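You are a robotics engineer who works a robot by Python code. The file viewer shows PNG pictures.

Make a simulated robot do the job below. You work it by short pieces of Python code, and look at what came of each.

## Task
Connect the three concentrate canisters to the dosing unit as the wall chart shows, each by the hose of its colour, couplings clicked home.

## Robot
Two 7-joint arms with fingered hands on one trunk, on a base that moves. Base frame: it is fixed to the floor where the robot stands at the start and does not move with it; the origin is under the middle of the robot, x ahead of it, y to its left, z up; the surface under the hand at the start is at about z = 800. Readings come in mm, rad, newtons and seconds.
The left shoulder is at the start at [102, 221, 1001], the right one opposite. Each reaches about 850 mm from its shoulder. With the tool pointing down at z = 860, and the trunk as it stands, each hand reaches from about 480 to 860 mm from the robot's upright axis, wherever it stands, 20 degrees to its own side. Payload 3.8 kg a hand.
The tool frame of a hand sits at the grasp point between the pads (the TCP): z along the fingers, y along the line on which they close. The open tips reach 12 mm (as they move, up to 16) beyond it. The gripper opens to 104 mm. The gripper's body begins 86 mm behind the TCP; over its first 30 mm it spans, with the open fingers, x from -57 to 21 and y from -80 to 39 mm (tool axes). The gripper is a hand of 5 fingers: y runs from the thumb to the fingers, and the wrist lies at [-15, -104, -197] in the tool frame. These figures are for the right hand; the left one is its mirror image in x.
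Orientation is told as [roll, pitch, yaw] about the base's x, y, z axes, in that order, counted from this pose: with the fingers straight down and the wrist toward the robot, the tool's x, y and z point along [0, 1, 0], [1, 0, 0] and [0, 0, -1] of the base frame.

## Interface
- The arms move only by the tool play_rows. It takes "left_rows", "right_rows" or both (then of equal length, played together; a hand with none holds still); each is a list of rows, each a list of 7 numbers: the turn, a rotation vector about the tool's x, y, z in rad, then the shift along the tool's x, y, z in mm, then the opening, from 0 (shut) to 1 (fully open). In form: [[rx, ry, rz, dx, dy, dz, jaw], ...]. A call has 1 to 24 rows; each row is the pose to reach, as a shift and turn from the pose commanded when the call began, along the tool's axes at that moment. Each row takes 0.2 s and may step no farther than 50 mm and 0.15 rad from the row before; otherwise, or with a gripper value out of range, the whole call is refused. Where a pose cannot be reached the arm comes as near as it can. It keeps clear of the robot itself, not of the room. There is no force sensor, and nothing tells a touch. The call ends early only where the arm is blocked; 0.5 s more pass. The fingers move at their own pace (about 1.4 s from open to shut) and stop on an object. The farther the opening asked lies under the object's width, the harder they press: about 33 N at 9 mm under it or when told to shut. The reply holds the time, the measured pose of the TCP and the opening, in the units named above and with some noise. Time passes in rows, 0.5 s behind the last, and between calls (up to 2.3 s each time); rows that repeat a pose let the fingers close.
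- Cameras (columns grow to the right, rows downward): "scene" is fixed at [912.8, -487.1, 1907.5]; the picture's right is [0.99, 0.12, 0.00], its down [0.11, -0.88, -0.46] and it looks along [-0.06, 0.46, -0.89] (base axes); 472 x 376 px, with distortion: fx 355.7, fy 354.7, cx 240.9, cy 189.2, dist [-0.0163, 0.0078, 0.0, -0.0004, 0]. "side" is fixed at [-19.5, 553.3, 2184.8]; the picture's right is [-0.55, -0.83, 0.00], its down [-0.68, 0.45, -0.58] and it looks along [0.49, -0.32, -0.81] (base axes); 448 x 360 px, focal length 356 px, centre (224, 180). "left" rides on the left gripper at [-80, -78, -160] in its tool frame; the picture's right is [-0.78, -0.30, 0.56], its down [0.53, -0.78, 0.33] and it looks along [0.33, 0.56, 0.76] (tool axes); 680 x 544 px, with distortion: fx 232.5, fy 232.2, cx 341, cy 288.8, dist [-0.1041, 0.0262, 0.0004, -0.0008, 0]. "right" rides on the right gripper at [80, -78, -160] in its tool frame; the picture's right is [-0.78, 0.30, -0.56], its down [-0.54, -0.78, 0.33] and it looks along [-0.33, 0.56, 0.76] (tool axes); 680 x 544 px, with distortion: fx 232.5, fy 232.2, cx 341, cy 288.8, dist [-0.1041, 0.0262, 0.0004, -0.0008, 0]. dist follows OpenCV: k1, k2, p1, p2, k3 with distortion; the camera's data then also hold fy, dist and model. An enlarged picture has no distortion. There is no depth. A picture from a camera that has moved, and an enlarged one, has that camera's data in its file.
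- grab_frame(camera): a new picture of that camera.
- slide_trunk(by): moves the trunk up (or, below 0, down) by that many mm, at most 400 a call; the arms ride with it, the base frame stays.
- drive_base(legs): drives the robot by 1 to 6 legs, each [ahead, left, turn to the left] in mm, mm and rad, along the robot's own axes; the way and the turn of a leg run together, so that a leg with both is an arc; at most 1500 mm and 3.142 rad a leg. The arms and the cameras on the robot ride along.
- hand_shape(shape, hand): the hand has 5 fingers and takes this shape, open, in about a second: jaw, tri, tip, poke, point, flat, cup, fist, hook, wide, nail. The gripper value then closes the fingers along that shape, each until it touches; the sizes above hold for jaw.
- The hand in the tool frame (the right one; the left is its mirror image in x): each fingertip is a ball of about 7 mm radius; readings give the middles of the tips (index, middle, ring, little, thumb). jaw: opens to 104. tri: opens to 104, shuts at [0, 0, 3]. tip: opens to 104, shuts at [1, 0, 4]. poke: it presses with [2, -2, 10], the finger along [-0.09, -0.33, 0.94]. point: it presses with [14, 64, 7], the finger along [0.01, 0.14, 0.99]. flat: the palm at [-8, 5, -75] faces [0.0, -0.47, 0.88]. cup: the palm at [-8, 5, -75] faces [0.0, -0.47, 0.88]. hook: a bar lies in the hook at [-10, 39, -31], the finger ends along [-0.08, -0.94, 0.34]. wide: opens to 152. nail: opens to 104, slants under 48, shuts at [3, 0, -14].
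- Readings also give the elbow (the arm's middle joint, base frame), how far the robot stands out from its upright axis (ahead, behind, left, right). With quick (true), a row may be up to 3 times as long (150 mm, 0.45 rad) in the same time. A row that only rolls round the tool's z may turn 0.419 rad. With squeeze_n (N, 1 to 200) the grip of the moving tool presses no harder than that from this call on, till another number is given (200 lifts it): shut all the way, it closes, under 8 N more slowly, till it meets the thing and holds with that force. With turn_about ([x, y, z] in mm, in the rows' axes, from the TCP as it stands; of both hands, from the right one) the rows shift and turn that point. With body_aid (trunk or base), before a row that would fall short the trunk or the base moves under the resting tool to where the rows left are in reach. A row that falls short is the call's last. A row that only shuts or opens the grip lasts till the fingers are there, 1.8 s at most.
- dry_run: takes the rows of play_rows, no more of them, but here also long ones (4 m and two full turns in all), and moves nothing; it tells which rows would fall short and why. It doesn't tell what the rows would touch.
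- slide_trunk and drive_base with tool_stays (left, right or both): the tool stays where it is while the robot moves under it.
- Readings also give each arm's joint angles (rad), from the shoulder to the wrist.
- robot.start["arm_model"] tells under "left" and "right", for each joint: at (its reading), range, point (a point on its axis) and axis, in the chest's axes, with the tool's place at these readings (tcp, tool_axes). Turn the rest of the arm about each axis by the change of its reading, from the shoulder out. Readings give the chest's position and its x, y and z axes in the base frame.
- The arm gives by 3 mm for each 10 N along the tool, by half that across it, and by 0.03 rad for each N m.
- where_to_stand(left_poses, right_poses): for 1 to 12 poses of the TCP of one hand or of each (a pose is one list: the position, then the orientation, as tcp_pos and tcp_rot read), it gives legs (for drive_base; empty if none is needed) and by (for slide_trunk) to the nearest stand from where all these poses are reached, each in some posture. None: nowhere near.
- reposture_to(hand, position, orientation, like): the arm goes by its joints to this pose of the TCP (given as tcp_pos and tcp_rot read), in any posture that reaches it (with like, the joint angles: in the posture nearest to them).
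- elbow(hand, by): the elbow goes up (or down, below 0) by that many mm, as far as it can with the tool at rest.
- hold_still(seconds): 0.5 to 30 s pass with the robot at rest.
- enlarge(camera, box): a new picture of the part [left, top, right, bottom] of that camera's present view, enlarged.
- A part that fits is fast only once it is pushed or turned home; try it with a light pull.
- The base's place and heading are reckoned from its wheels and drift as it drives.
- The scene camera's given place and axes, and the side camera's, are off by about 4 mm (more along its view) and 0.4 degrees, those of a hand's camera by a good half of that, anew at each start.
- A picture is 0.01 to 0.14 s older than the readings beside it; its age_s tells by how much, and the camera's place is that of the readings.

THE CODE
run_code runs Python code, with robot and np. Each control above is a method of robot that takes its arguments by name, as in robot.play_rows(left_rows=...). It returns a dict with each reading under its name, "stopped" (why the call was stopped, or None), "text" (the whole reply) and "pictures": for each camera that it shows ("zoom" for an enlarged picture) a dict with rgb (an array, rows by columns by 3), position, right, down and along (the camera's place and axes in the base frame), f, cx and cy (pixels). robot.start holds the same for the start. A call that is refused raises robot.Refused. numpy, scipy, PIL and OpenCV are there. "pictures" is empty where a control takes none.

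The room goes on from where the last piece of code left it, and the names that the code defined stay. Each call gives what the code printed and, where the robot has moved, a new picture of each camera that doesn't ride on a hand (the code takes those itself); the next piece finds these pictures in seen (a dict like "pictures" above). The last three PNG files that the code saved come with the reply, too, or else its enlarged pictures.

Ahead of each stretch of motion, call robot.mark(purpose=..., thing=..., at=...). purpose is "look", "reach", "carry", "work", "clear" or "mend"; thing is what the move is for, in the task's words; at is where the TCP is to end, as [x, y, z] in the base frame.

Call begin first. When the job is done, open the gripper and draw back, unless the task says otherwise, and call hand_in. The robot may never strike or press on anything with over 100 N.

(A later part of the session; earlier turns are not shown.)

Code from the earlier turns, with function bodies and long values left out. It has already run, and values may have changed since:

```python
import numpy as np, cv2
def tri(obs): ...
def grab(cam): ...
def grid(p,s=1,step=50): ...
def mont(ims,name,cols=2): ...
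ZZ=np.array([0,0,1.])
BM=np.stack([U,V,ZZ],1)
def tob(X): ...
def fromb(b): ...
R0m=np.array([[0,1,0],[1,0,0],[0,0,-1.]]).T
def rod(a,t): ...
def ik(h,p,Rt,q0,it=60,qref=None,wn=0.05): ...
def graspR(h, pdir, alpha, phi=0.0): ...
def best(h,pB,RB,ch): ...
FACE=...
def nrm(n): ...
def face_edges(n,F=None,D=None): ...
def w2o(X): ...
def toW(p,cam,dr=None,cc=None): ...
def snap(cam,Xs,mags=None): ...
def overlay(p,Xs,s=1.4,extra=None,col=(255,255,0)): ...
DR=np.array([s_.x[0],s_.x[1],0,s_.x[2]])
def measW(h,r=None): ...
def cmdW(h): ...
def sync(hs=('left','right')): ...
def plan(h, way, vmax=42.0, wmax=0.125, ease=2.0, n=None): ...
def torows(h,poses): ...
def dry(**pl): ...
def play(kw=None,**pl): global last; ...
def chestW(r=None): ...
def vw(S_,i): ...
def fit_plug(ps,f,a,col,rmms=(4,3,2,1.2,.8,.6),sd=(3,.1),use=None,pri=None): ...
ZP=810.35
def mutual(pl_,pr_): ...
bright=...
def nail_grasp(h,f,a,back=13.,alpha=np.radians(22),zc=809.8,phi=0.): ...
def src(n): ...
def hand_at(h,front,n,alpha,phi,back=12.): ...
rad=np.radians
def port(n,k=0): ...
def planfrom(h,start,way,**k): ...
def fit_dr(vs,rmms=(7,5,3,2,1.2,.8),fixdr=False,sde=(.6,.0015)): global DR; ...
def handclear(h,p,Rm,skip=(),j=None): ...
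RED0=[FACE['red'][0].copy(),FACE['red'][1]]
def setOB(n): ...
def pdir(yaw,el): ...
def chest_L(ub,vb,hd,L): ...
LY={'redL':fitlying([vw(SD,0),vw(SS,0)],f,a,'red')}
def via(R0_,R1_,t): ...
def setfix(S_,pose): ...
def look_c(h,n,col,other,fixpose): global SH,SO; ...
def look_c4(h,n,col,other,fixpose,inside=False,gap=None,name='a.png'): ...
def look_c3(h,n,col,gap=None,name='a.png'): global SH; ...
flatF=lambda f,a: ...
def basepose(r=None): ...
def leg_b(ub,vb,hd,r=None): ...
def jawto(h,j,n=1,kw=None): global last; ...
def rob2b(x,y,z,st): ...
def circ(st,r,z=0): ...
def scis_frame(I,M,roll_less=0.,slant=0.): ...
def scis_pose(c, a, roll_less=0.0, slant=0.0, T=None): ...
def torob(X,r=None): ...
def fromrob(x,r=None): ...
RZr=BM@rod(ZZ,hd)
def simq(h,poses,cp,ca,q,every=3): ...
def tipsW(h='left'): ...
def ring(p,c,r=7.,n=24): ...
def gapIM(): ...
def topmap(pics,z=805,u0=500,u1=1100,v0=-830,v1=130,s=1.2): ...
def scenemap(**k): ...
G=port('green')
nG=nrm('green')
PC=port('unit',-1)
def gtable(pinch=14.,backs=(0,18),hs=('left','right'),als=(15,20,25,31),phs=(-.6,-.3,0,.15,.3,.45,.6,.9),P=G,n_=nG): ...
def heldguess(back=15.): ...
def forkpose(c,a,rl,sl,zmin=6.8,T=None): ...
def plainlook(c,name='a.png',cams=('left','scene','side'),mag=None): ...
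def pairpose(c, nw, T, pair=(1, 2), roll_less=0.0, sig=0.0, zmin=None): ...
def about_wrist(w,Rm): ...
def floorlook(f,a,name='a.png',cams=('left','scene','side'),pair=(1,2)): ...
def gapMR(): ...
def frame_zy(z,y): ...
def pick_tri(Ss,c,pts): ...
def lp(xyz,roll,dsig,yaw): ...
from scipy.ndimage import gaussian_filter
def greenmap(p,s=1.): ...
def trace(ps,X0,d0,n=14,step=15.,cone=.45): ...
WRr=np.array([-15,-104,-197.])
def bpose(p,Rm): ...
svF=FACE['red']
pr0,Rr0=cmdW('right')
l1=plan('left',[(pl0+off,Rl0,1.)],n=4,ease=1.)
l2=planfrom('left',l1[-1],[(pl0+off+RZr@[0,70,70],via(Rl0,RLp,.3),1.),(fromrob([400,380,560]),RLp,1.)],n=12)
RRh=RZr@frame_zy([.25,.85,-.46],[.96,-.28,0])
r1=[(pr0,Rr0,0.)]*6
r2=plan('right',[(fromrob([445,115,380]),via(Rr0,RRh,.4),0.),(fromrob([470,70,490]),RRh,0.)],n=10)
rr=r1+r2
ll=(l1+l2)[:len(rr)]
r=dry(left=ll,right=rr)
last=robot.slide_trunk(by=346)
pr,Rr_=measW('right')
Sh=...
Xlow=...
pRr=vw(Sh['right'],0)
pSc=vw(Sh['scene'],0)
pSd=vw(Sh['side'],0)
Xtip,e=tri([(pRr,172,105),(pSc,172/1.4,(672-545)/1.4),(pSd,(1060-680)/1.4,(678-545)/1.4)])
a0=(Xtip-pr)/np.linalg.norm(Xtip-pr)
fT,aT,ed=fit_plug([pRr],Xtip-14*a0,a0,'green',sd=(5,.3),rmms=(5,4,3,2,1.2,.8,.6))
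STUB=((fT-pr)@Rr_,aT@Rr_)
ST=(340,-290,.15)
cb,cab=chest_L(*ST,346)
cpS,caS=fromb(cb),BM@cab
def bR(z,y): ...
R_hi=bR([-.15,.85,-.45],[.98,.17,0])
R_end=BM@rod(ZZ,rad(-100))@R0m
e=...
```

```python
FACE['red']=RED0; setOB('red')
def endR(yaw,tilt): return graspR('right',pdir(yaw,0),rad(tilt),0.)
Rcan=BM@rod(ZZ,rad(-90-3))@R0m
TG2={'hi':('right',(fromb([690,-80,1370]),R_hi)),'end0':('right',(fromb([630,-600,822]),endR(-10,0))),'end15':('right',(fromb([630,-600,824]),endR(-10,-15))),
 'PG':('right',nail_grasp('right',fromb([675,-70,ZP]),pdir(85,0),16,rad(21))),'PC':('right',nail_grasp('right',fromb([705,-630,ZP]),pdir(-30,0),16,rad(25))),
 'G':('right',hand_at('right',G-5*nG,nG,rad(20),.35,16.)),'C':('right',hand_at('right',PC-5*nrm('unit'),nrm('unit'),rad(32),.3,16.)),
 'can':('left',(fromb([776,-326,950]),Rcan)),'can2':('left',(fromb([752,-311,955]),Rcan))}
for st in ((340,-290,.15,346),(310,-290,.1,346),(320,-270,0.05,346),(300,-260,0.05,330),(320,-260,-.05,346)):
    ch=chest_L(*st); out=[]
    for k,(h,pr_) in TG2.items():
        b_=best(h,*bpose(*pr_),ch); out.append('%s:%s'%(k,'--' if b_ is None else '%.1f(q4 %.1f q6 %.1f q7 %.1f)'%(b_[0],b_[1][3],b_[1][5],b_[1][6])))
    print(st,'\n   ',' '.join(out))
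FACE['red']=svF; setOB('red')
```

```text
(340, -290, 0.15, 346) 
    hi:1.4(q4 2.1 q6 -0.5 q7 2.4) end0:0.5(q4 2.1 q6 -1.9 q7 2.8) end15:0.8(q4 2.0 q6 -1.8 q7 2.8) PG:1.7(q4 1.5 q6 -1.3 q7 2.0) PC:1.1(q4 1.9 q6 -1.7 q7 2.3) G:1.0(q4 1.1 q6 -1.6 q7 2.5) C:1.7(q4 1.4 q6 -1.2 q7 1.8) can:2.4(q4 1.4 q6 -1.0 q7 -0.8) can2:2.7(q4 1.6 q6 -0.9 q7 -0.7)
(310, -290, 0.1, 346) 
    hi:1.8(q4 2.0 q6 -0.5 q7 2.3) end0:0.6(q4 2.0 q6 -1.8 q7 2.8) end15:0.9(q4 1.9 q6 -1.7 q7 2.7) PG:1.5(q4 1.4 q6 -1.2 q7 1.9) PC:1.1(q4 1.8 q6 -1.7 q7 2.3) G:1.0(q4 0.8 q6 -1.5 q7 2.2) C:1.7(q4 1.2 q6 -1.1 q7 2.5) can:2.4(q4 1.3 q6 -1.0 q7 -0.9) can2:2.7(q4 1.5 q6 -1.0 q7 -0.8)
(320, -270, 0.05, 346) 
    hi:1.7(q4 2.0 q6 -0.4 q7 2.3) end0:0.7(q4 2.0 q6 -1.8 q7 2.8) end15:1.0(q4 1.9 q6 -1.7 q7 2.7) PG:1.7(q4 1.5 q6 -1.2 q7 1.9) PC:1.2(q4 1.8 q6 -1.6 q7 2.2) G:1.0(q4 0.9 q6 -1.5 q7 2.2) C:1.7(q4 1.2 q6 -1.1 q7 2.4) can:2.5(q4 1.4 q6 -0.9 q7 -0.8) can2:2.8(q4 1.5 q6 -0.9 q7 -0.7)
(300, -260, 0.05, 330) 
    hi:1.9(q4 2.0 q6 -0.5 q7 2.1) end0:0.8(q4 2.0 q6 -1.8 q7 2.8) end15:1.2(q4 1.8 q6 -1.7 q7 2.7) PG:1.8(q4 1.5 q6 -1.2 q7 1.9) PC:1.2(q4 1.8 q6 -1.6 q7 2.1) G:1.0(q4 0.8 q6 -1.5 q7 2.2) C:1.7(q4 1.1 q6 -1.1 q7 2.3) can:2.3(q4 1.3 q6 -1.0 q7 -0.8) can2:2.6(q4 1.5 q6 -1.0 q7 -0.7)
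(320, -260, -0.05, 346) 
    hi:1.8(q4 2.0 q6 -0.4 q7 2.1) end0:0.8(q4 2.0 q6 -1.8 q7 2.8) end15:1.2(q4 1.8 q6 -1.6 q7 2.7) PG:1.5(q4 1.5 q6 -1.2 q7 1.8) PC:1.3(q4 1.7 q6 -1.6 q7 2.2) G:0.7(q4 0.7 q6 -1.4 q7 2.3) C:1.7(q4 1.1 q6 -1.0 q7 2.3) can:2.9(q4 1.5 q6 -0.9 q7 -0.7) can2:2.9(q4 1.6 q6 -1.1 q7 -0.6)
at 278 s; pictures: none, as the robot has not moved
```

```python
ST=(325,-270,.08); RS=BM@rod(ZZ,ST[2])
def st2now(pb,Rw): # pose at the stand -> same robot-relative pose here
    x=(np.array(pb,float)-[*ST[:2],0])@rod(ZZ,ST[2]); return fromrob(x),RZr@RS.T@Rw
pHi,RHi=st2now([700,-80,1378],R_hi); pLp,RLp2=st2now([620,175,1150],BM@rod(ZZ,rad(-92))@R0m)
rr=plan('right',[(pHi,RHi,0.)],vmax=40,ease=3.); ll=plan('left',[(pLp,RLp2,1.)],n=len(rr),ease=3.)
cp,ca=chestW(); simq('left',ll,cp,ca,last['left_joint angles'],5); simq('right',rr,cp,ca,last['right_joint angles'],3)
print([mutual(a,b_)[0] for a,b_ in zip(ll,rr)])
r=dry(left=ll,right=rr)
if 'every row' in r['text']:
    robot.mark(purpose='mend',thing='green hose (carry it back to the bench)',at=[float(x) for x in w2o(fromb([700,-80,1378]))])
    r=play(left=ll,right=rr); print(last['right_fingertips'])
    lg=leg_b(*ST); print(lg)
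```

```text
left 0 [396. 383. 908.] e0.0 [ 0.72  1.28 -0.97  1.45  2.04 -1.32 -1.72] lim0.69 elb [ 102.  496. 1200.] wr [ 417.  486. 1105.]
left 5 [375. 394. 984.] e0.0 [ 0.77  1.45 -0.91  1.6   2.13 -1.41 -1.65] lim0.60 elb [  75.  510. 1239.] wr [ 398.  497. 1181.]
left 10 [ 351.  408. 1071.] e0.0 [ 0.85  1.59 -0.83  1.69  2.23 -1.55 -1.58] lim0.46 elb [  47.  516. 1275.] wr [ 376.  510. 1268.]
left 15 [ 330.  420. 1147.] e0.0 [ 0.93  1.65 -0.73  1.7   2.3  -1.72 -1.51] lim0.29 elb [  32.  516. 1291.] wr [ 357.  522. 1344.]
left 16 [ 330.  420. 1150.] e0.0 [ 0.94  1.65 -0.73  1.7   2.3  -1.73 -1.5 ] lim0.28 elb [  32.  516. 1291.] wr [ 357.  522. 1347.]
right 0 [471.  72. 841.] e0.0 [ 0.1   0.24 -0.69  1.56 -0.09 -0.28  1.61] lim0.64 elb [  63. -269.  985.] wr [320. -73. 920.]
right 3 [457.  86. 932.] e0.0 [ 0.17  0.35 -0.76  1.85  0.04 -0.54  1.6 ] lim0.66 elb [  82. -299.  995.] wr [ 315.  -68. 1010.]
right 6 [ 439.  105. 1048.] e0.0 [ 0.34  0.38 -0.78  2.11  0.22 -0.85  1.57] lim0.41 elb [ 126. -307. 1011.] wr [ 311.  -60. 1127.]
right 9 [ 422.  125. 1165.] e0.0 [ 0.58  0.28 -0.74  2.21  0.41 -1.17  1.57] lim0.30 elb [ 190. -281. 1039.] wr [ 307.  -51. 1243.]
right 12 [ 404.  144. 1281.] e0.0 [ 0.89  0.11 -0.66  2.16  0.61 -1.43  1.59] lim0.35 elb [ 258. -234. 1097.] wr [ 304.  -41. 1359.]
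right 15 [ 390.  158. 1372.] e0.0 [ 1.14 -0.03 -0.57  2.02  0.74 -1.57  1.6 ] lim0.38 elb [ 294. -195. 1164.] wr [ 302.  -32. 1450.]
right 16 [ 389.  159. 1378.] e0.0 [ 1.16 -0.04 -0.56  2.01  0.75 -1.58  1.6 ] lim0.37 elb [ 296. -193. 1169.] wr [ 302.  -31. 1456.]
[252, 248, 244, 240, 238, 237, 237, 239, 242, 247, 249, 252, 257, 263, 269, 273, 274]
dry: [17, 17] every row is in reach
left fingertips at the last pose, as now bent (base frame): [[229.0, 168.0, 1166.0], [245.0, 164.0, 1165.0], [261.0, 161.0, 1169.0], [281.0, 163.0, 1190.0], [264.0, 330.0, 1167.0]]
right fingertips at the last pose, as now bent (base frame): [[290.0, -11.0, 1381.0], [291.0, -15.0, 1368.0], [289.0, -27.0, 1356.0], [291.0, -45.0, 1348.0], [277.0, -12.0, 1378.0]]
left t 283.6 bench [ 329.47  119.16 1151.77] err [ 0.73 -1.53  1.77] rot err mrad [6.47 4.02 4.71] w 151.5 q [0.916, 1.642, -0.702, 1.696, 2.292, -1.733, -1.485] elbow [ 117.84  347.23 1290.27]
right t 283.6 bench [ 256.05 -137.37 1379.67] err [-0.74 -0.68  1.67] rot err mrad [-4.2  -1.69  4.95] w 0.0 q [1.349, 0.211, -0.74, 2.011, 0.946, -1.372, 1.777] elbow [ -11.77 -468.4  1219.87]
chest [-126.1, -142.4, 1274.6] [0.9972, -0.0659, -0.0347] ["left joints allow a turn about the tool's z of: [0.349, -1.745]", "right joints allow a turn about the tool's z of: [1.571, -4.189]"]
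[[1.8, 1.7, 3.1], [-12.4, 2.5, 6.3], [-28.2, 0.0, 0.1], [-43.0, 1.6, -11.3], [-1.3, -10.8, 4.3]]
[519.8174304483583, -75.23110677505575, 0.5766140163206319]
at 284 s; pictures: scene, side
```

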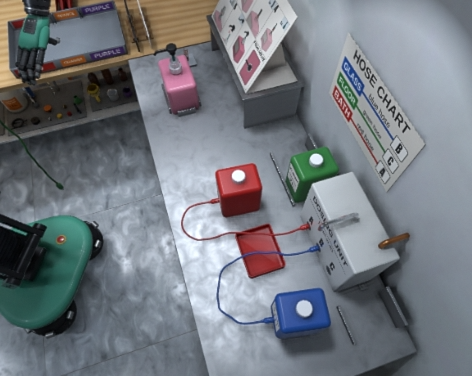

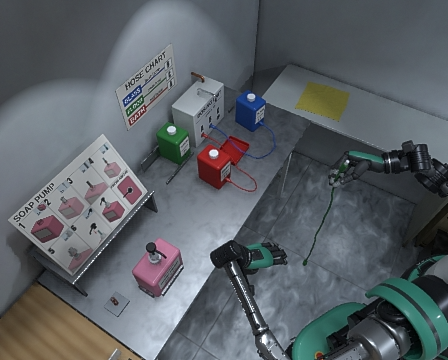

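```python
def lowplug(X0,cams=('scene','side'),mag=5.,show=None):
    obs=[]; ims=[]
    for cam in cams:
        S_=snap(cam,[X0],[mag]); p=vw(S_,0); g=greenmap(p,0.); sc=np.linalg.norm(X0-p['position'])/p['f']
        gg=gaussian_filter((g>.06).astype(float),5.5/sc); y,x=np.unravel_index(gg.argmax(),gg.shape); obs.append((p,x,y)); ims.append(overlay(bright(p,1.4),[X0],1.2,extra=[(x,y)]))
    if show: mont(ims,show)
    return tri(obs)
pr,Rr_=measW('right'); Xl,e=lowplug(pr-505*ZZ,show='a.png'); print(tob(Xl),e,tob(pr-Xl))
if Xl[2]>850 and max(e)<12:
    last=robot.drive_base(legs=[lg]); sync(); print(last['text']); print(basepose())
    for h in('left','right'): print(h,tob(measW(h)[0]))
```

```text
[ 230.97 -120.28  877.21] [0.1, 0.1] [ 25.07 -17.09 502.46]
time_s: 295.3
left_tcp_pos: [491.7, 414.8, 1152.6]
left_tcp_rot: [-0.005, 0.004, -1.187]
left_gripper_width: 151.5
left_shape: wide
left_fingertips: [[-6.3, 82.9, -14.6], [11.3, 84.3, -12.2], [27.3, 84.5, -17.5], [46.3, 77.1, -37.7], [0.3, -82.8, -15.2]]
left_joint angles: [0.916, 1.644, -0.702, 1.698, 2.293, -1.733, -1.484]
left_elbow: [187.5, 360.7, 1289.8]
right_tcp_pos: [664.5, 213.5, 1379.3]
right_tcp_rot: [1.088, -0.002, 0.593]
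right_gripper_width: 0.0
right_shape: jaw
right_fingertips: [[1.8, 1.7, 3.1], [-12.4, 2.5, 6.3], [-28.2, 0.0, 0.1], [-43.0, 1.6, -11.3], [-1.3, -10.8, 4.3]]
right_joint angles: [1.347, 0.211, -0.738, 2.011, 0.946, -1.37, 1.777]
right_elbow: [796.0, -192.6, 1220.4]
trunk travel left (down, up): [-345.0, 112.0]
robot x, y, heading: [398.5, -106.1, 0.498]
stands out: [434.0, 372.0, 574.0, 349.0]
chest position: [381.3, -115.2, 1274.8]
chest axes: [[0.8795, 0.4748, -0.033], [-0.4751, 0.8799, -0.0003], [0.0289, 0.0159, 0.9995]]
(array([ 316.87, -266.54]), np.float64(0.06838598367936799))
left [ 618.57  168.2  1152.47]
right [ 691.82  -86.78 1379.17]
at 295 s; pictures: scene, side, a.png
```

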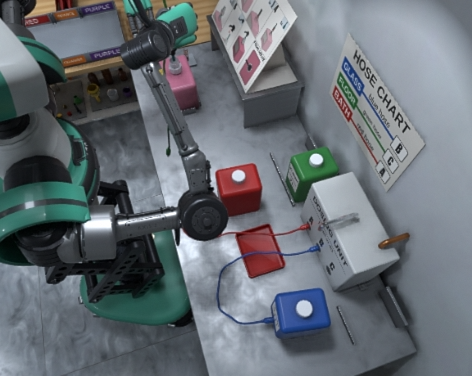

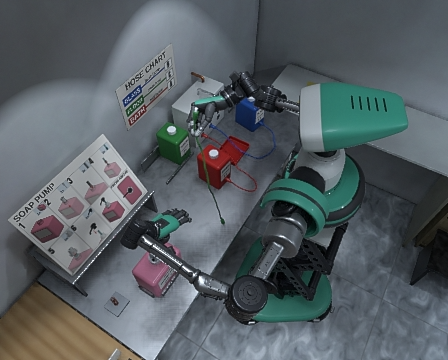

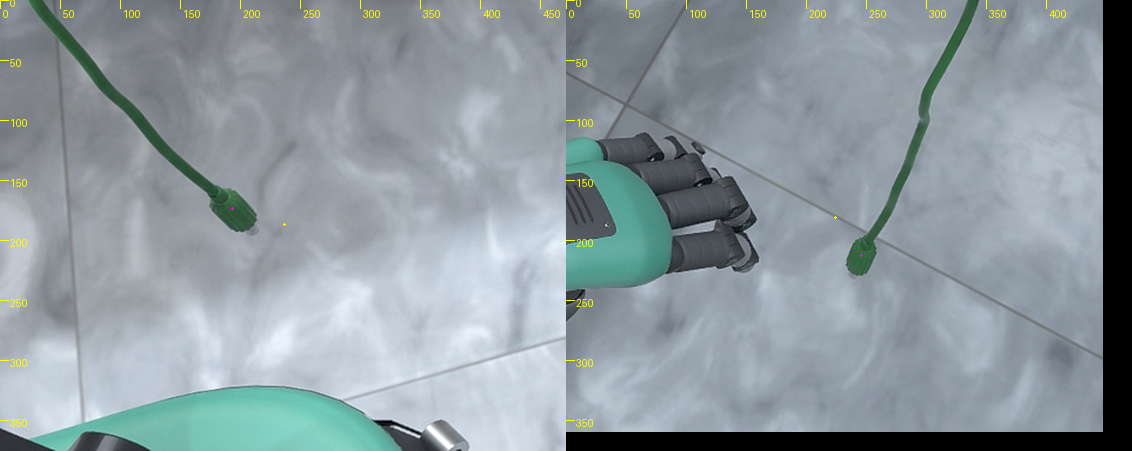

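```python
pr,Rr_=measW('right')
for k in range(3):
    Xl,e=lowplug(pr-505*ZZ+fromb([-40,0,0]),mag=4.,show='a.png'); print(tob(Xl),e,tob(Xl-pr))
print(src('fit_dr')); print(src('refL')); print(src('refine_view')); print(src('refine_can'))
```

```text
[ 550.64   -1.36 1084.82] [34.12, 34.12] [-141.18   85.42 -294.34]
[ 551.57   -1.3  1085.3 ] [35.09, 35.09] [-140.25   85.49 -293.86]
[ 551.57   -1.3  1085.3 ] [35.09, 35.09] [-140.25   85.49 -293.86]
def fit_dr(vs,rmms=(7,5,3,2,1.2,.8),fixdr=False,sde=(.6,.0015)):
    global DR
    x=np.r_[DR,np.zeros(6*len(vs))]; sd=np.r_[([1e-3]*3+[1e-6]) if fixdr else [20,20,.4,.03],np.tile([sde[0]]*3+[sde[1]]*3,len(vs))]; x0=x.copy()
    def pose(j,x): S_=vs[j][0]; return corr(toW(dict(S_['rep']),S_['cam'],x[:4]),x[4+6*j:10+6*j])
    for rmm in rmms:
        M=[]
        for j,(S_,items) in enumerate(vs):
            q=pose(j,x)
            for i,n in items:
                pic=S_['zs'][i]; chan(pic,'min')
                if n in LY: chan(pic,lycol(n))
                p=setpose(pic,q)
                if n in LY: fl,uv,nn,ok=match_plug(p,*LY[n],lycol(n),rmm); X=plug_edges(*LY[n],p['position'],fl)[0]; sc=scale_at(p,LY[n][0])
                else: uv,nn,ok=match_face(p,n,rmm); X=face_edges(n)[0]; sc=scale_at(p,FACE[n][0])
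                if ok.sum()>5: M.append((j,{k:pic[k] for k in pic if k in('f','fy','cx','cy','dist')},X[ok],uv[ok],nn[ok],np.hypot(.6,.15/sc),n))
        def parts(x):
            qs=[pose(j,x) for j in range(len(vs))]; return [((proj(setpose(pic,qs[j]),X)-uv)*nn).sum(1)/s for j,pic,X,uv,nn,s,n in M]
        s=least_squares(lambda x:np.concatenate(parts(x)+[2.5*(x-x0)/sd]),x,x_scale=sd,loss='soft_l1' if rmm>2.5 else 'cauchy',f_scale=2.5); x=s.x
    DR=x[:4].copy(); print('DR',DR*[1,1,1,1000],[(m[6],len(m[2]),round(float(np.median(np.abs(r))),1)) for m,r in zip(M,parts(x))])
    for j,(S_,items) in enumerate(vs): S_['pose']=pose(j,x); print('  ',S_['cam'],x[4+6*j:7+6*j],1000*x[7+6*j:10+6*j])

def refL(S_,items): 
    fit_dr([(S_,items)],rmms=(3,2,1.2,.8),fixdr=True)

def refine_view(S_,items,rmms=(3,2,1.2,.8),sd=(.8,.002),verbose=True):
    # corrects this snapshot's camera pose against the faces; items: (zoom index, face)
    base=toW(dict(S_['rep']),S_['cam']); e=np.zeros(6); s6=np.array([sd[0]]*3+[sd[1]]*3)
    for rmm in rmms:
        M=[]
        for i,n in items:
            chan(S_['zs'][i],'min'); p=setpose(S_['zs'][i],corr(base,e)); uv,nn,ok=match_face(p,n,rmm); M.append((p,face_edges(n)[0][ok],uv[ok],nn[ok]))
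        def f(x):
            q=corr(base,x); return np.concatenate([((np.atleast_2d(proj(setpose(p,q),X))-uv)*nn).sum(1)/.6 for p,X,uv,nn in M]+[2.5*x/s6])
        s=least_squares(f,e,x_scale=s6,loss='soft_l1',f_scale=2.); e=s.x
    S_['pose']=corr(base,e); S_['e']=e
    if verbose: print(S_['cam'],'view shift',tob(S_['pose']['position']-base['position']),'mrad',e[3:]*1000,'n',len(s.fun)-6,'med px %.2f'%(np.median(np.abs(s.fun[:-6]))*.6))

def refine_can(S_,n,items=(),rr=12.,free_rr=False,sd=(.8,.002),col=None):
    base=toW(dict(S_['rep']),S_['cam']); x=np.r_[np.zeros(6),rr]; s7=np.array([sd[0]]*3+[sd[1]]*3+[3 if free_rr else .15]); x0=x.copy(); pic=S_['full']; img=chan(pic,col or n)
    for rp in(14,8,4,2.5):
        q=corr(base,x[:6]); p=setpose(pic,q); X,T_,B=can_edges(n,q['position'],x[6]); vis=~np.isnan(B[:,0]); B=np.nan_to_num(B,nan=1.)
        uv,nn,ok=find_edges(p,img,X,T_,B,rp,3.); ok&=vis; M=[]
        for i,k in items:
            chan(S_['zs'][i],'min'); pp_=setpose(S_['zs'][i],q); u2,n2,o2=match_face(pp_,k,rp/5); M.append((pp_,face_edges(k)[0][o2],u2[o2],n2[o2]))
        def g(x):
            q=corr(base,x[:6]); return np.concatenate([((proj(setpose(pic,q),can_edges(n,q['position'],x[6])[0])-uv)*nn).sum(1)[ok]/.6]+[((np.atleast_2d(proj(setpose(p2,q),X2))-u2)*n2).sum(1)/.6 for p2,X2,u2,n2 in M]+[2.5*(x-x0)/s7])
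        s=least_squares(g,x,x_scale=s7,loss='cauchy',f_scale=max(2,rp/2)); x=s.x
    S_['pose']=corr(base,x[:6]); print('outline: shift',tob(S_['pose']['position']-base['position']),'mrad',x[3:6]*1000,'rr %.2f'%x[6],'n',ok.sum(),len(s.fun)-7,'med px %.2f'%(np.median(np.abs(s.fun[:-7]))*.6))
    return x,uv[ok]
at 299 s; pictures: a.png
```

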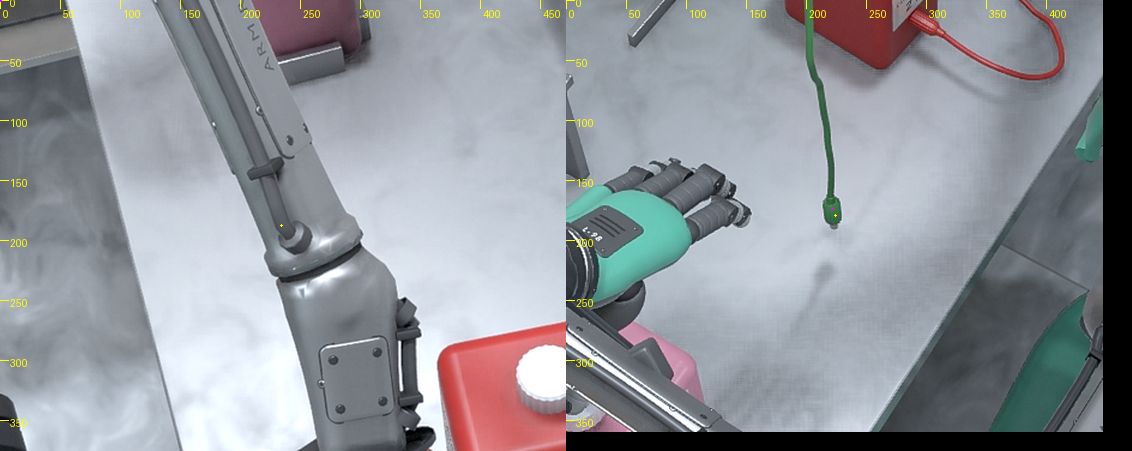

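```python
Xl,e=lowplug(pr-505*ZZ+fromb([-40,0,0]),cams=('left','side'),mag=5.,show='b.png'); print(tob(Xl),e,tob(Xl-pr))
ims=[]
for cam in('left','right'):
    p=toW(grab(cam),cam); X=np.vstack([face_edges(n)[0] for n in('red','green','unit','blue')]); ims.append(overlay(bright(p,1.3),X[::3],1))
mont(ims,'a.png')
```

```text
[660.44 -94.44 864.97] [0.48, 0.48] [ -31.38   -7.66 -514.2 ]
Traceback (most recent call last):
  File "code198", line 4, in <module>
    p=toW(grab(cam),cam); X=np.vstack([face_edges(n)[0] for n in('red','green','unit','blue')]); ims.append(overlay(bright(p,1.3),X[::3],1))
                                       ~~~~~~~~~~^^^
  File "code18", line 18, in face_edges
    for k in (-1,0,1): E.append(circ(c+k*D['sp']*l,l,ZZ,D['ring'],32))
                                ~~~~^^^^^^^^^^^^^^^^^^^^^^^^^^^^^^^^^
TypeError: circ() takes from 2 to 3 positional arguments but 5 were given
at 299 s; pictures: b.png
```

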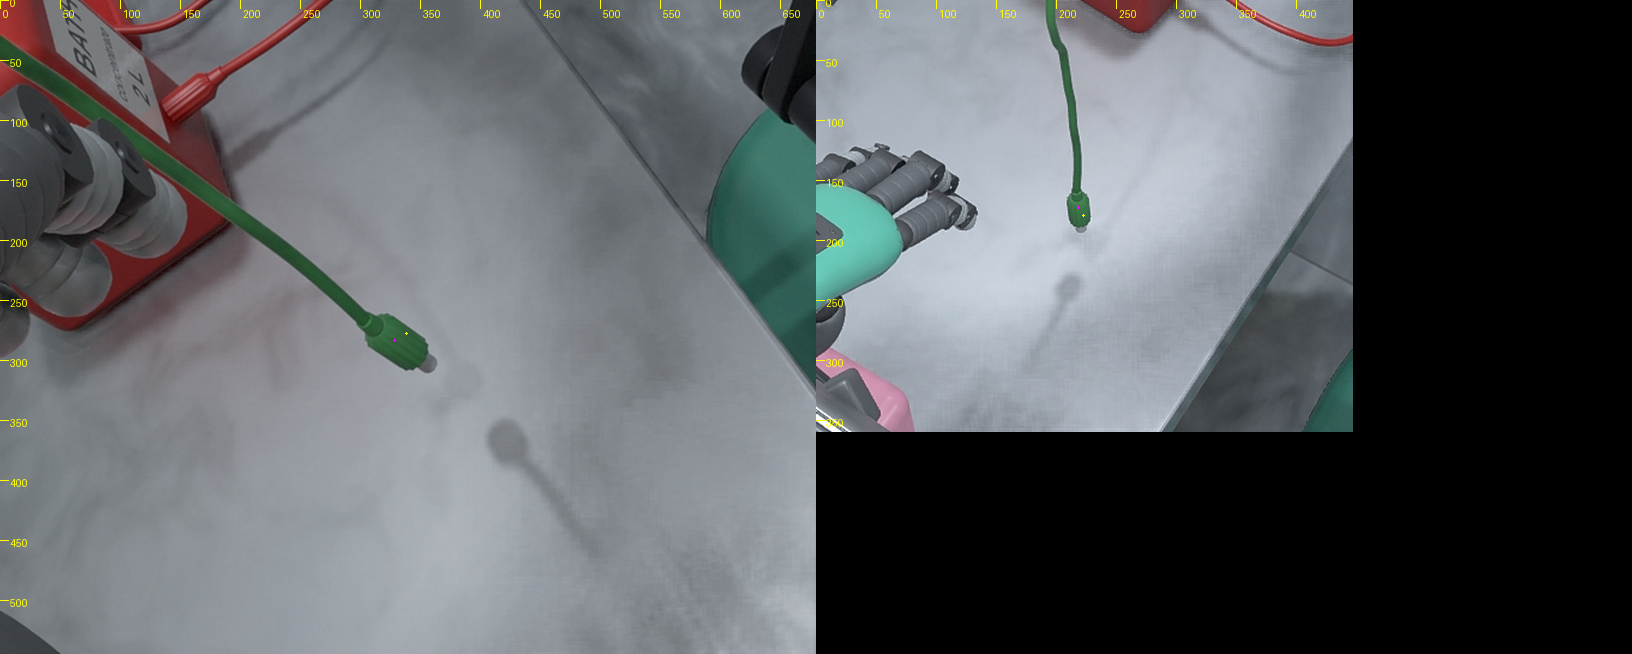

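```python
import linecache,re,types,dis
srcs={k:''.join(v[2]) for k,v in linecache.cache.items() if k.startswith('code') and len(v)>2}
print(len(srcs))
for k,s in srcs.items():
    for m_ in re.finditer(r'^\s*def circ\(.*(?:\n[ \t]+.*)*',s,re.M): print(k,m_.group(0))
# globals used by helpers that were reassigned in this stretch
import ast
new=set()
for k,s in srcs.items():
    if int(k[4:])>=150:
        try: t=ast.parse(s)
        except: continue
        for n_ in t.body:
            if isinstance(n_,ast.FunctionDef): new.add(n_.name); continue
            for x in ast.walk(n_):
                if isinstance(x,ast.Name) and isinstance(x.ctx,ast.Store): new.add(x.id)
def gnames(co):
    out={i.argval for i in dis.get_instructions(co) if i.opname=='LOAD_GLOBAL'}
    for c2 in co.co_consts:
        if isinstance(c2,types.CodeType): out|=gnames(c2)
    return out
print(sorted(int(k[4:]) for k in srcs)[-60:])
for n_,v in list(globals().items()):
    if isinstance(v,types.FunctionType) and v.__code__.co_filename.startswith('code') and int(v.__code__.co_filename[4:])<150:
        cl=gnames(v.__code__)&new-{'last'}
        if cl: print(n_,v.__code__.co_filename,cl)
```

```text
200
code18 def circ(c,a,b,r,n):
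    t=np.linspace(0,2*np.pi,n,endpoint=False)[:,None]; o=np.cos(t)*a+np.sin(t)*b
    return c+r*o, -np.sin(t)*a+np.cos(t)*b, o
code147 def circ(st,r,z=0): return np.array([fromb(rob2b(r*np.cos(a),r*np.sin(a),z,st)) for a in np.linspace(0,2*np.pi,90)])
[140, 141, 142, 143, 144, 145, 146, 147, 148, 149, 150, 151, 152, 153, 154, 155, 156, 157, 158, 159, 160, 161, 162, 163, 164, 165, 166, 167, 168, 169, 170, 171, 172, 173, 174, 175, 176, 177, 178, 179, 180, 181, 182, 183, 184, 185, 186, 187, 188, 189, 190, 191, 192, 193, 194, 195, 196, 197, 198, 199]
res code8 {'pn'}
rs code19 {'P'}
axcoord code19 {'b'}
f_ code25 {'v'}
look2 code49 {'P'}
look_can code58 {'P'}
predrive code77 {'b1'}
cpose code118 {'a1'}
at 299 s; pictures: none, as the robot has not moved
```

```python
def circ(c,a,b,r,n):
    t=np.linspace(0,2*np.pi,n,endpoint=False)[:,None]; o=np.cos(t)*a+np.sin(t)*b
    return c+r*o, -np.sin(t)*a+np.cos(t)*b, o
k0=min(int(k[4:]) for k,s in srcs.items() if "for n in ['plan','planfrom','dry'" in s); print('context began at',k0)
def stores(lo_,hi_):
    fn,vs=set(),set()
    for k,s in srcs.items():
        if lo_<=int(k[4:])<hi_:
            try: t=ast.parse(s)
            except: continue
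            for n_ in t.body:
                if isinstance(n_,ast.FunctionDef): fn.add(n_.name); continue
                for x in ast.walk(n_):
                    if isinstance(x,ast.Name) and isinstance(x.ctx,ast.Store): vs.add(x.id)
    return fn,vs
fo,vo=stores(0,k0); fnw,vn=stores(k0,999); print('old functions overwritten:',fo&(fnw|vn))
for n_,v in list(globals().items()):
    if isinstance(v,types.FunctionType) and v.__code__.co_filename.startswith('code') and int(v.__code__.co_filename[4:])<k0:
        cl=gnames(v.__code__)&(fnw|vn)-{'last','circ'}
        if cl: print(n_,v.__code__.co_filename,cl)
ims=[]
for cam in('left','right'):
    p=toW(grab(cam),cam); X=np.vstack([face_edges(n)[0] for n in('red','green','unit','blue')]); ims.append(overlay(bright(p,1.3),X[::3],1))
mont(ims,'a.png')
```

```text
context began at 137
old functions overwritten: {'circ', 'tipsW', 'T'}
res code8 {'pn'}
rs code19 {'P'}
axcoord code19 {'b'}
f_ code25 {'v'}
look2 code49 {'P'}
look_can code58 {'P'}
predrive code77 {'b1'}
cpose code118 {'a1'}
at 299 s; pictures: a.png
```

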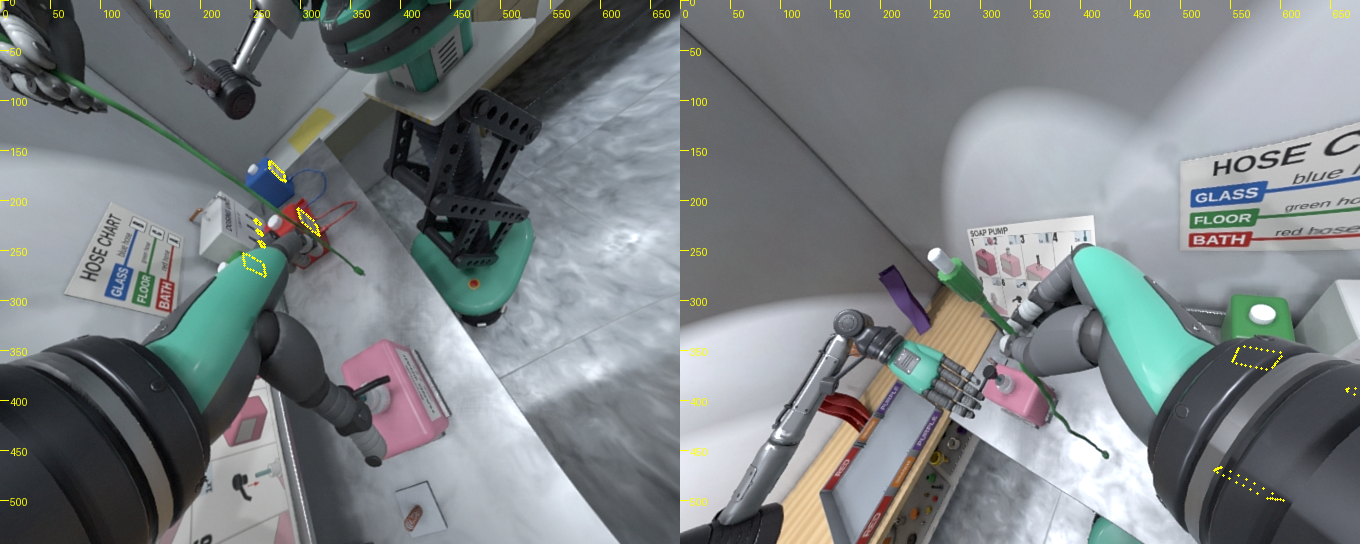

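```python
LY.clear(); DR0=DR.copy()
SL=snap('left',[FACE['red'][0]+50*ZZ,FACE['blue'][0]+50*ZZ,port('unit',0)])
fit_dr([(SL,[(0,'red'),(1,'blue'),(2,'unit')])],rmms=(10,7,5,3,2,1.2)); print(DR0*[1,1,1,1000])
mont([overlay(bright(vw(SL,i),1.3),face_edges(n)[0],1) for i,n in enumerate(('red','blue','unit'))],'a.png')
print(basepose(),tob(measW('right')[0]),tob(measW('left')[0]))
```

```text
DR [ 3.21 -2.04 -0.04  7.45] [('red', 80, 0.1), ('blue', 80, 0.3), ('unit', 60, 0.2)]
   left [-0.11 -0.07 -0.16] [ 0.26 -0.45 -0.  ]
[ 1.44  0.47 -0.13  5.53]
(array([ 316.98, -270.32]), np.float64(0.0702995634794844)) [ 691.59  -89.84 1379.26] [ 617.85  165.   1152.56]
at 299 s; pictures: a.png
```

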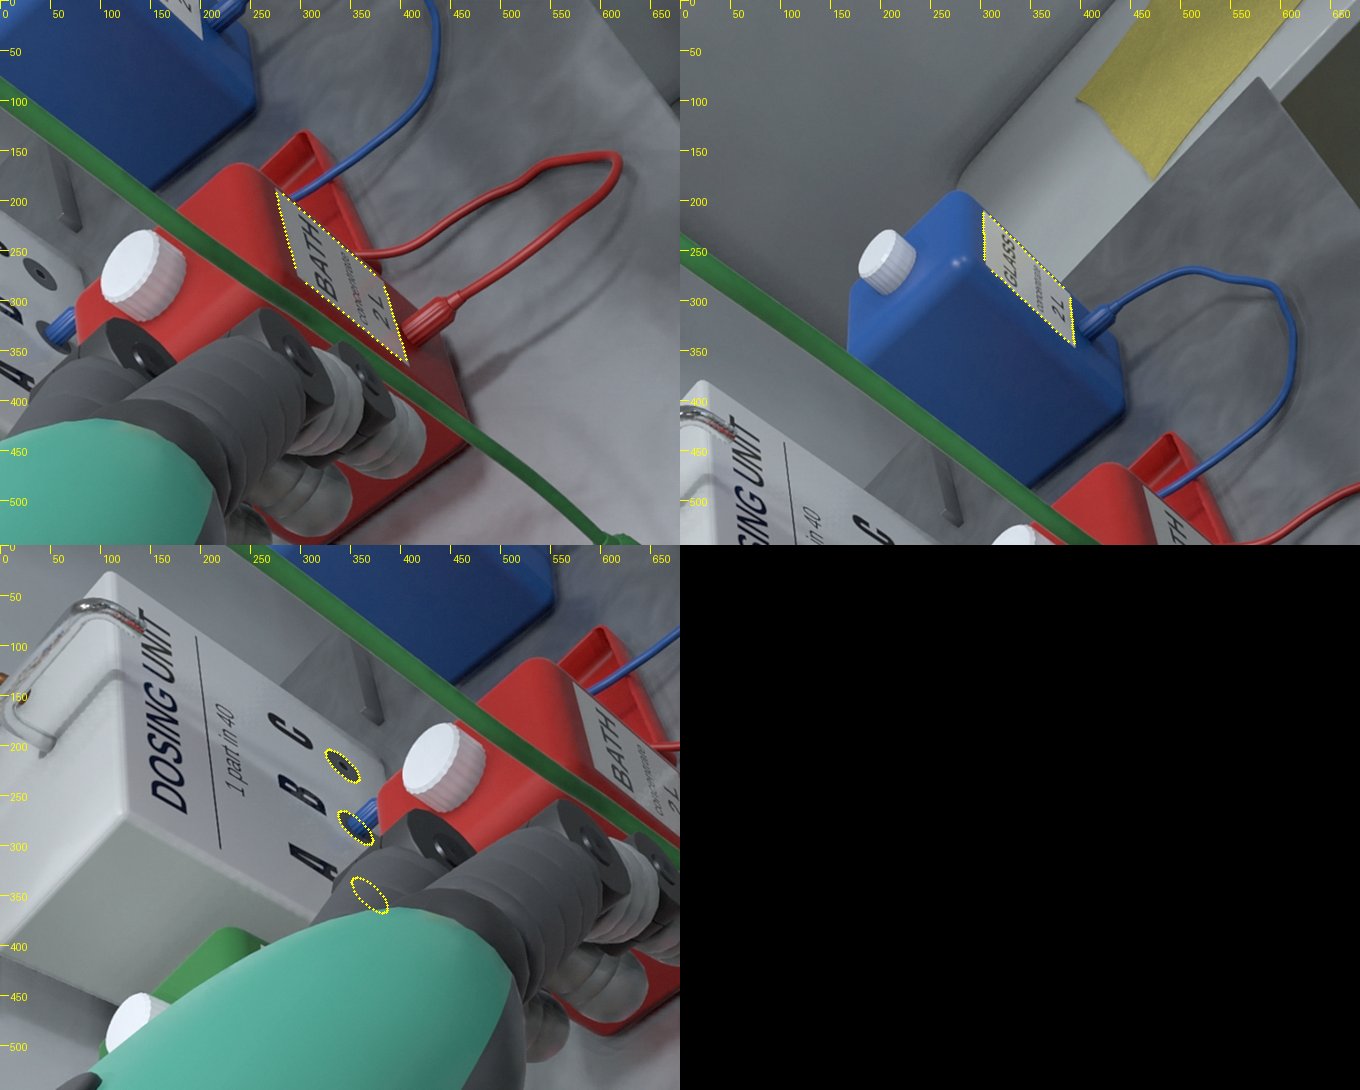

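```python
sync(); pr0,Rr0=cmdW('right'); R_end=endR(-32,-15); cp,ca=chestW()
stub=lambda p,Rm:(tob(p+Rm@STUB[0]),np.degrees(np.arctan2(*tob(Rm@STUB[1])[1::-1])),tob(Rm@STUB[1])[2])
W1=[([692,-70,1346],0.),([690,-135,1328],.04),([688,-228,1252],.14),([682,-330,1152],.28)]
W2=[([668,-430,1050],.48),([648,-520,950],.72),([628,-582,870],.92),([624,-592,826],1.)]
w1=[(fromb(p),via(Rr0,R_end,t),0.) for p,t in W1]; w2=[(fromb(p),via(Rr0,R_end,t),0.) for p,t in W2]
rA=plan('right',w1,vmax=28,ease=2.); rB=planfrom('right',rA[-1],w2,vmax=28,ease=2.5)
print(len(rA),len(rB),stub(*rB[-1][:2])); 
q=simq('right',rA+rB,cp,ca,last['right_joint angles'],3)
print([handclear('right',p,Rm,j=0.)[:2] for p,Rm,j in (rA+rB)[::3]])
print([tob(Rm@np.array([-.85,.1,.5])).round(2).tolist() for p,Rm,j in (rA+rB)[::4]])
r=dry(right=rA); r=robot.dry_run(right_rows=torows('right',(rA+rB)[::-1][::2][::-1])); print(r['text'])
```

```text
16 18 (array([ 700.31, -627.25,  851.45]), np.float64(-24.526475487409364), np.float64(0.29644456182922235))
right 0 [ 387.  158. 1374.] e0.0 [ 1.33  0.21 -0.75  2.02  0.93 -1.36  1.78] lim0.50 elb [ 304. -263. 1217.] wr [ 300.  -33. 1452.]
right 3 [ 384.  136. 1335.] e0.0 [ 1.24  0.29 -0.77  2.13  0.9  -1.38  1.83] lim0.38 elb [ 294. -287. 1193.] wr [ 291.  -48. 1420.]
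right 6 [ 378.   66. 1300.] e0.0 [ 1.14  0.48 -0.68  2.3   0.97 -1.48  1.9 ] lim0.21 elb [ 268. -341. 1174.] wr [ 273. -103. 1402.]
right 9 [ 372.    9. 1245.] e0.0 [ 0.97  0.67 -0.61  2.45  0.99 -1.52  1.96] lim0.06 elb [ 227. -390. 1153.] wr [ 259. -141. 1366.]
right 11 [ 368.  -30. 1209.] e2.9 [ 0.86  0.8  -0.55  2.51  1.01 -1.54  2.  ] lim0.00 elb [ 195. -420. 1147.] wr [ 252. -163. 1345.]
right 12 [ 365.  -49. 1190.] e12.9 [ 0.82  0.84 -0.53  2.51  1.02 -1.56  2.  ] lim0.00 elb [ 182. -430. 1146.] wr [ 256. -172. 1337.]
right 13 [ 363.  -67. 1171.] e21.4 [ 0.76  0.89 -0.5   2.51  1.03 -1.56  2.  ] lim0.00 elb [ 168. -439. 1144.] wr [ 261. -181. 1327.]
right 14 [ 361.  -81. 1157.] e26.7 [ 0.7   0.91 -0.47  2.51  1.02 -1.57  2.  ] lim0.00 elb [ 157. -445. 1142.] wr [ 263. -188. 1319.]
right 15 [ 360.  -85. 1152.] e28.3 [ 0.67  0.91 -0.45  2.51  1.02 -1.58  1.99] lim0.00 elb [ 153. -445. 1138.] wr [ 264. -191. 1316.]
right 16 [ 359.  -89. 1148.] e29.3 [ 0.65  0.91 -0.44  2.51  1.01 -1.6   1.99] lim0.00 elb [ 151. -444. 1136.] wr [ 265. -192. 1314.]
right 17 [ 357. -101. 1136.] e32.0 [ 0.62  0.92 -0.42  2.51  1.   -1.63  2.01] lim0.00 elb [ 144. -447. 1134.] wr [ 266. -196. 1308.]
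right 18 [ 353. -121. 1117.] e34.8 [ 0.56  0.95 -0.4   2.51  0.99 -1.66  2.04] lim0.00 elb [ 132. -453. 1133.] wr [ 268. -202. 1297.]
right 19 [ 349. -140. 1097.] e35.5 [ 0.49  0.98 -0.38  2.51  0.97 -1.7   2.08] lim0.00 elb [ 119. -458. 1133.] wr [ 269. -208. 1285.]
right 20 [ 345. -159. 1077.] e34.0 [ 0.42  1.01 -0.36  2.51  0.95 -1.72  2.11] lim0.00 elb [ 106. -464. 1133.] wr [ 270. -213. 1271.]
right 21 [ 340. -178. 1056.] e30.0 [ 0.34  1.05 -0.34  2.51  0.92 -1.74  2.15] lim0.00 elb [  92. -469. 1135.] wr [ 269. -219. 1256.]
right 22 [ 336. -197. 1036.] e21.7 [ 0.28  1.07 -0.33  2.51  0.89 -1.77  2.22] lim0.00 elb [  82. -473. 1137.] wr [ 268. -222. 1241.]
right 23 [ 331. -215. 1016.] e9.9 [ 0.21  1.1  -0.33  2.51  0.87 -1.81  2.29] lim0.00 elb [  72. -477. 1140.] wr [ 265. -225. 1227.]
right 24 [ 325. -234.  995.] e0.0 [ 0.17  1.12 -0.34  2.5   0.85 -1.84  2.36] lim0.01 elb [  64. -480. 1143.] wr [ 266. -229. 1211.]
right 27 [ 308. -286.  934.] e0.0 [ 0.16  1.07 -0.44  2.3   0.82 -1.99  2.48] lim0.02 elb [  64. -471. 1127.] wr [ 302. -245. 1154.]
right 30 [ 289. -331.  874.] e0.0 [ 0.35  1.09 -0.74  2.02  0.94 -2.01  2.68] lim0.00 elb [  88. -470. 1134.] wr [ 344. -271. 1082.]
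right 33 [ 284. -342.  826.] e0.0 [ 0.48  0.99 -0.94  1.77  1.   -2.01  2.78] lim0.00 elb [ 112. -453. 1119.] wr [ 375. -280. 1020.]
[(244, 'shelf'), (232, 'shelf'), (251, 'shelf'), (243, 'redcap'), (195, 'redcap'), (166, 'redcap'), (142, 'redcap'), (120, 'red'), (122, 'red'), (135, 'bench'), (77, 'bench'), (30, 'bench')]
[[0.09, 0.06, -0.98], [0.04, 0.02, -0.99], [-0.08, -0.05, -0.99], [-0.23, -0.11, -0.96], [-0.32, -0.13, -0.93], [-0.53, -0.13, -0.83], [-0.74, -0.04, -0.65], [-0.87, 0.17, -0.44], [-0.86, 0.41, -0.27]]
dry: [16] right hand would fall short: row 13, 14, 15, 16 (row 13: joint 4 at its end (1 is at the shoulder); short by 27.0 mm and 0.07 rad; the last pose is in reach with the trunk moved by -150.0 mm; with body_aid the robot looks for a place from which the rows are in reach)
right fingertips at the last pose, as now bent (base frame): [[759.0, -5.0, 1151.0], [756.0, -13.0, 1140.0], [751.0, -28.0, 1134.0], [752.0, -47.0, 1131.0], [746.0, -6.0, 1153.0]]
right hand would fall short: row 7, 8, 9, 10, 11, 12, 13, 14, 15, 16 (row 7: joint 4 at its end (1 is at the shoulder); short by 54.0 mm and 0.14 rad; another posture of the arm reaches the last pose; with body_aid the robot looks for a place from which the rows are in reach)
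right fingertips at the last pose, as now bent (base frame): [[813.0, -273.0, 823.0], [799.0, -272.0, 825.0], [786.0, -267.0, 834.0], [774.0, -268.0, 849.0], [812.0, -260.0, 823.0]]
at 299 s; pictures: scene, side
```

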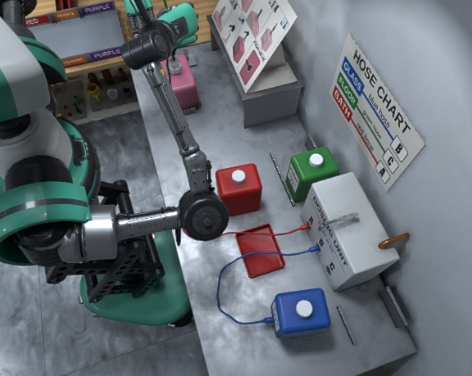

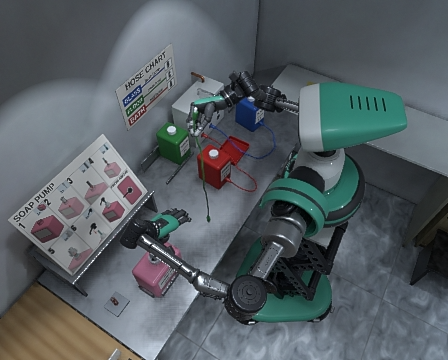

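```python
ew=WRr/np.linalg.norm(WRr); ee=np.array([-.85,.1,.5]); ee/=np.linalg.norm(ee)
def wR(wdir,exit_):
    w=fromb(wdir); w/=np.linalg.norm(w); e=fromb(exit_); e=e-w*(e@w); e/=np.linalg.norm(e); et=ee-ew*(ee@ew); et/=np.linalg.norm(et)
    return np.stack([w,e,np.cross(w,e)],1)@np.stack([ew,et,np.cross(ew,et)],1).T
print(tob(Rr0@WRr),tob(R_end@WRr))
for tilt,yaw,endp in ((-10,-28,[628,-594,826]),(-4,-28,[628,-594,826])):
    R_end=endR(yaw,tilt)
    w1=[(fromb([692,-70,1346]),Rr0,0.),(fromb([690,-135,1328]),wR([-55,-200,85],[0,0,-1]),0.),(fromb([686,-228,1252]),wR([-15,-200,100],[0,0,-1]),0.),(fromb([678,-330,1152]),wR([10,-180,130],[0,0,-1]),0.)]
    w2=[(fromb([664,-430,1050]),wR([25,-135,175],[-.15,.3,-1]),0.),(fromb([646,-520,950]),wR([40,-55,210],[-.6,.7,-.5]),0.),(fromb([630,-582,870]),via(wR([40,-55,210],[-.6,.7,-.5]),R_end,.7),0.),(fromb(endp),R_end,0.)]
    rA=plan('right',w1,vmax=30,ease=2.); rB=planfrom('right',rA[-1],w2,vmax=28,ease=2.5)
    print(len(rA),len(rB),stub(*rB[-1][:2])); q=simq('right',rA+rB,cp,ca,last['right_joint angles'],4)
    r=robot.dry_run(right_rows=torows('right',(rA+rB)[::-1][::2][::-1])); print(r['text'])
print([tob(Rm@ee).round(2).tolist() for p,Rm,j in (rA+rB)[::4]])
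```

```text
[ -72.88 -196.11   77.97] [ 86.06  68.86 194.17]
15 33 (array([ 704.34, -622.65,  858.62]), np.float64(-20.289509157126925), np.float64(0.37784749648371757))
right 0 [ 387.  159. 1374.] e0.0 [ 1.33  0.21 -0.75  2.02  0.93 -1.36  1.78] lim0.50 elb [ 304. -263. 1217.] wr [ 300.  -32. 1452.]
right 4 [ 381.  103. 1325.] e0.0 [ 1.15  0.4  -0.67  2.15  1.1  -1.31  1.67] lim0.37 elb [ 278. -318. 1174.] wr [ 314.  -93. 1411.]
right 8 [ 371.   16. 1252.] e0.0 [ 0.86  0.66 -0.49  2.21  1.44 -1.25  1.24] lim0.31 elb [ 213. -390. 1132.] wr [ 342. -182. 1352.]
right 12 [ 359.  -65. 1173.] e0.0 [ 0.59  0.88 -0.33  2.21  1.65 -1.29  0.87] lim0.31 elb [ 145. -441. 1125.] wr [ 351. -251. 1298.]
right 16 [ 353. -100. 1136.] e0.0 [ 0.47  0.97 -0.27  2.2   1.69 -1.3   0.75] lim0.32 elb [ 117. -458. 1130.] wr [ 352. -276. 1274.]
right 20 [ 337. -176. 1059.] e0.0 [ 0.25  1.16 -0.2   2.16  1.69 -1.34  0.64] lim0.36 elb [  73. -486. 1160.] wr [ 349. -320. 1229.]
right 24 [ 329. -207. 1025.] e0.0 [ 0.06  1.33 -0.14  2.2   1.62 -1.26  1.04] lim0.32 elb [  50. -504. 1200.] wr [ 331. -332. 1210.]
right 28 [ 325. -222. 1008.] e0.0 [-0.    1.42 -0.14  2.23  1.57 -1.28  1.55] lim0.28 elb [  46. -509. 1225.] wr [ 320. -328. 1205.]
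right 32 [ 322. -233.  996.] e0.0 [ 0.1   1.37 -0.23  2.24  1.51 -1.46  2.05] lim0.28 elb [  52. -506. 1210.] wr [ 322. -318. 1203.]
right 36 [ 318. -247.  979.] e0.0 [ 0.18  1.29 -0.31  2.19  1.5  -1.64  2.51] lim0.32 elb [  60. -499. 1189.] wr [ 333. -315. 1192.]
right 40 [ 311. -272.  951.] e0.0 [ 0.19  1.24 -0.36  2.09  1.53 -1.72  2.91] lim0.09 elb [  62. -494. 1175.] wr [ 347. -330. 1164.]
right 44 [ 291. -332.  873.] e0.0 [ 0.32  1.1  -0.67  1.97  1.09 -1.96  2.8 ] lim0.05 elb [  84. -474. 1138.] wr [ 357. -297. 1084.]
right 47 [ 288. -345.  826.] e0.0 [ 0.42  0.99 -0.9   1.83  0.87 -2.01  2.77] lim0.00 elb [ 104. -453. 1114.] wr [ 359. -267. 1023.]
every row is in reach
right fingertips at the last pose, as now bent (base frame): [[818.0, -273.0, 823.0], [804.0, -273.0, 824.0], [790.0, -269.0, 831.0], [777.0, -271.0, 846.0], [816.0, -260.0, 823.0]]
15 33 (array([ 700.94, -620.85,  866.89]), np.float64(-19.901364743772668), np.float64(0.47168213386195706))
right 0 [ 387.  159. 1374.] e0.0 [ 1.33  0.21 -0.75  2.02  0.93 -1.36  1.78] lim0.50 elb [ 304. -263. 1217.] wr [ 300.  -32. 1452.]
right 4 [ 381.  103. 1325.] e0.0 [ 1.15  0.4  -0.67  2.15  1.1  -1.31  1.67] lim0.37 elb [ 278. -318. 1174.] wr [ 314.  -93. 1411.]
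right 8 [ 371.   16. 1252.] e0.0 [ 0.86  0.66 -0.49  2.21  1.44 -1.25  1.24] lim0.31 elb [ 213. -390. 1132.] wr [ 342. -182. 1352.]
right 12 [ 359.  -65. 1173.] e0.0 [ 0.59  0.88 -0.33  2.21  1.65 -1.29  0.87] lim0.31 elb [ 145. -441. 1125.] wr [ 351. -251. 1298.]
right 16 [ 353. -100. 1136.] e0.0 [ 0.47  0.97 -0.27  2.2   1.69 -1.3   0.75] lim0.32 elb [ 117. -458. 1130.] wr [ 352. -277. 1274.]
right 20 [ 337. -176. 1058.] e0.0 [ 0.25  1.16 -0.2   2.16  1.69 -1.34  0.64] lim0.36 elb [  73. -486. 1160.] wr [ 349. -320. 1229.]
right 24 [ 329. -207. 1024.] e0.0 [ 0.06  1.33 -0.14  2.2   1.62 -1.26  1.05] lim0.32 elb [  50. -504. 1200.] wr [ 331. -332. 1210.]
right 28 [ 325. -222. 1008.] e0.0 [-0.    1.42 -0.14  2.23  1.57 -1.28  1.55] lim0.28 elb [  46. -509. 1225.] wr [ 320. -328. 1205.]
right 32 [ 322. -234.  995.] e0.0 [ 0.1   1.37 -0.23  2.24  1.51 -1.46  2.06] lim0.28 elb [  52. -506. 1210.] wr [ 322. -318. 1202.]
right 36 [ 318. -248.  979.] e0.0 [ 0.18  1.29 -0.31  2.19  1.5  -1.64  2.52] lim0.32 elb [  60. -499. 1189.] wr [ 333. -316. 1191.]
right 40 [ 311. -272.  950.] e0.0 [ 0.19  1.24 -0.36  2.09  1.53 -1.73  2.92] lim0.09 elb [  62. -494. 1175.] wr [ 347. -330. 1163.]
right 44 [ 291. -332.  872.] e0.0 [ 0.3   1.12 -0.68  2.02  1.04 -1.93  2.86] lim0.07 elb [  79. -476. 1141.] wr [ 344. -289. 1085.]
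right 47 [ 288. -345.  826.] e0.0 [ 0.35  0.99 -0.86  1.9   0.77 -2.    2.84] lim0.01 elb [  93. -453. 1110.] wr [ 342. -256. 1024.]
every row is in reach
right fingertips at the last pose, as now bent (base frame): [[819.0, -273.0, 823.0], [805.0, -273.0, 822.0], [789.0, -269.0, 829.0], [775.0, -270.0, 842.0], [816.0, -260.0, 823.0]]
[[0.09, 0.06, -0.99], [0.01, 0.05, -1.0], [-0.0, -0.01, -1.0], [0.01, -0.14, -0.99], [-0.01, -0.21, -0.98], [-0.12, -0.42, -0.9], [-0.48, -0.42, -0.78], [-0.77, -0.22, -0.6], [-0.91, 0.08, -0.41], [-0.87, 0.43, -0.24], [-0.65, 0.74, -0.14], [-0.79, 0.49, -0.38]]
at 299 s; pictures: scene, side
```

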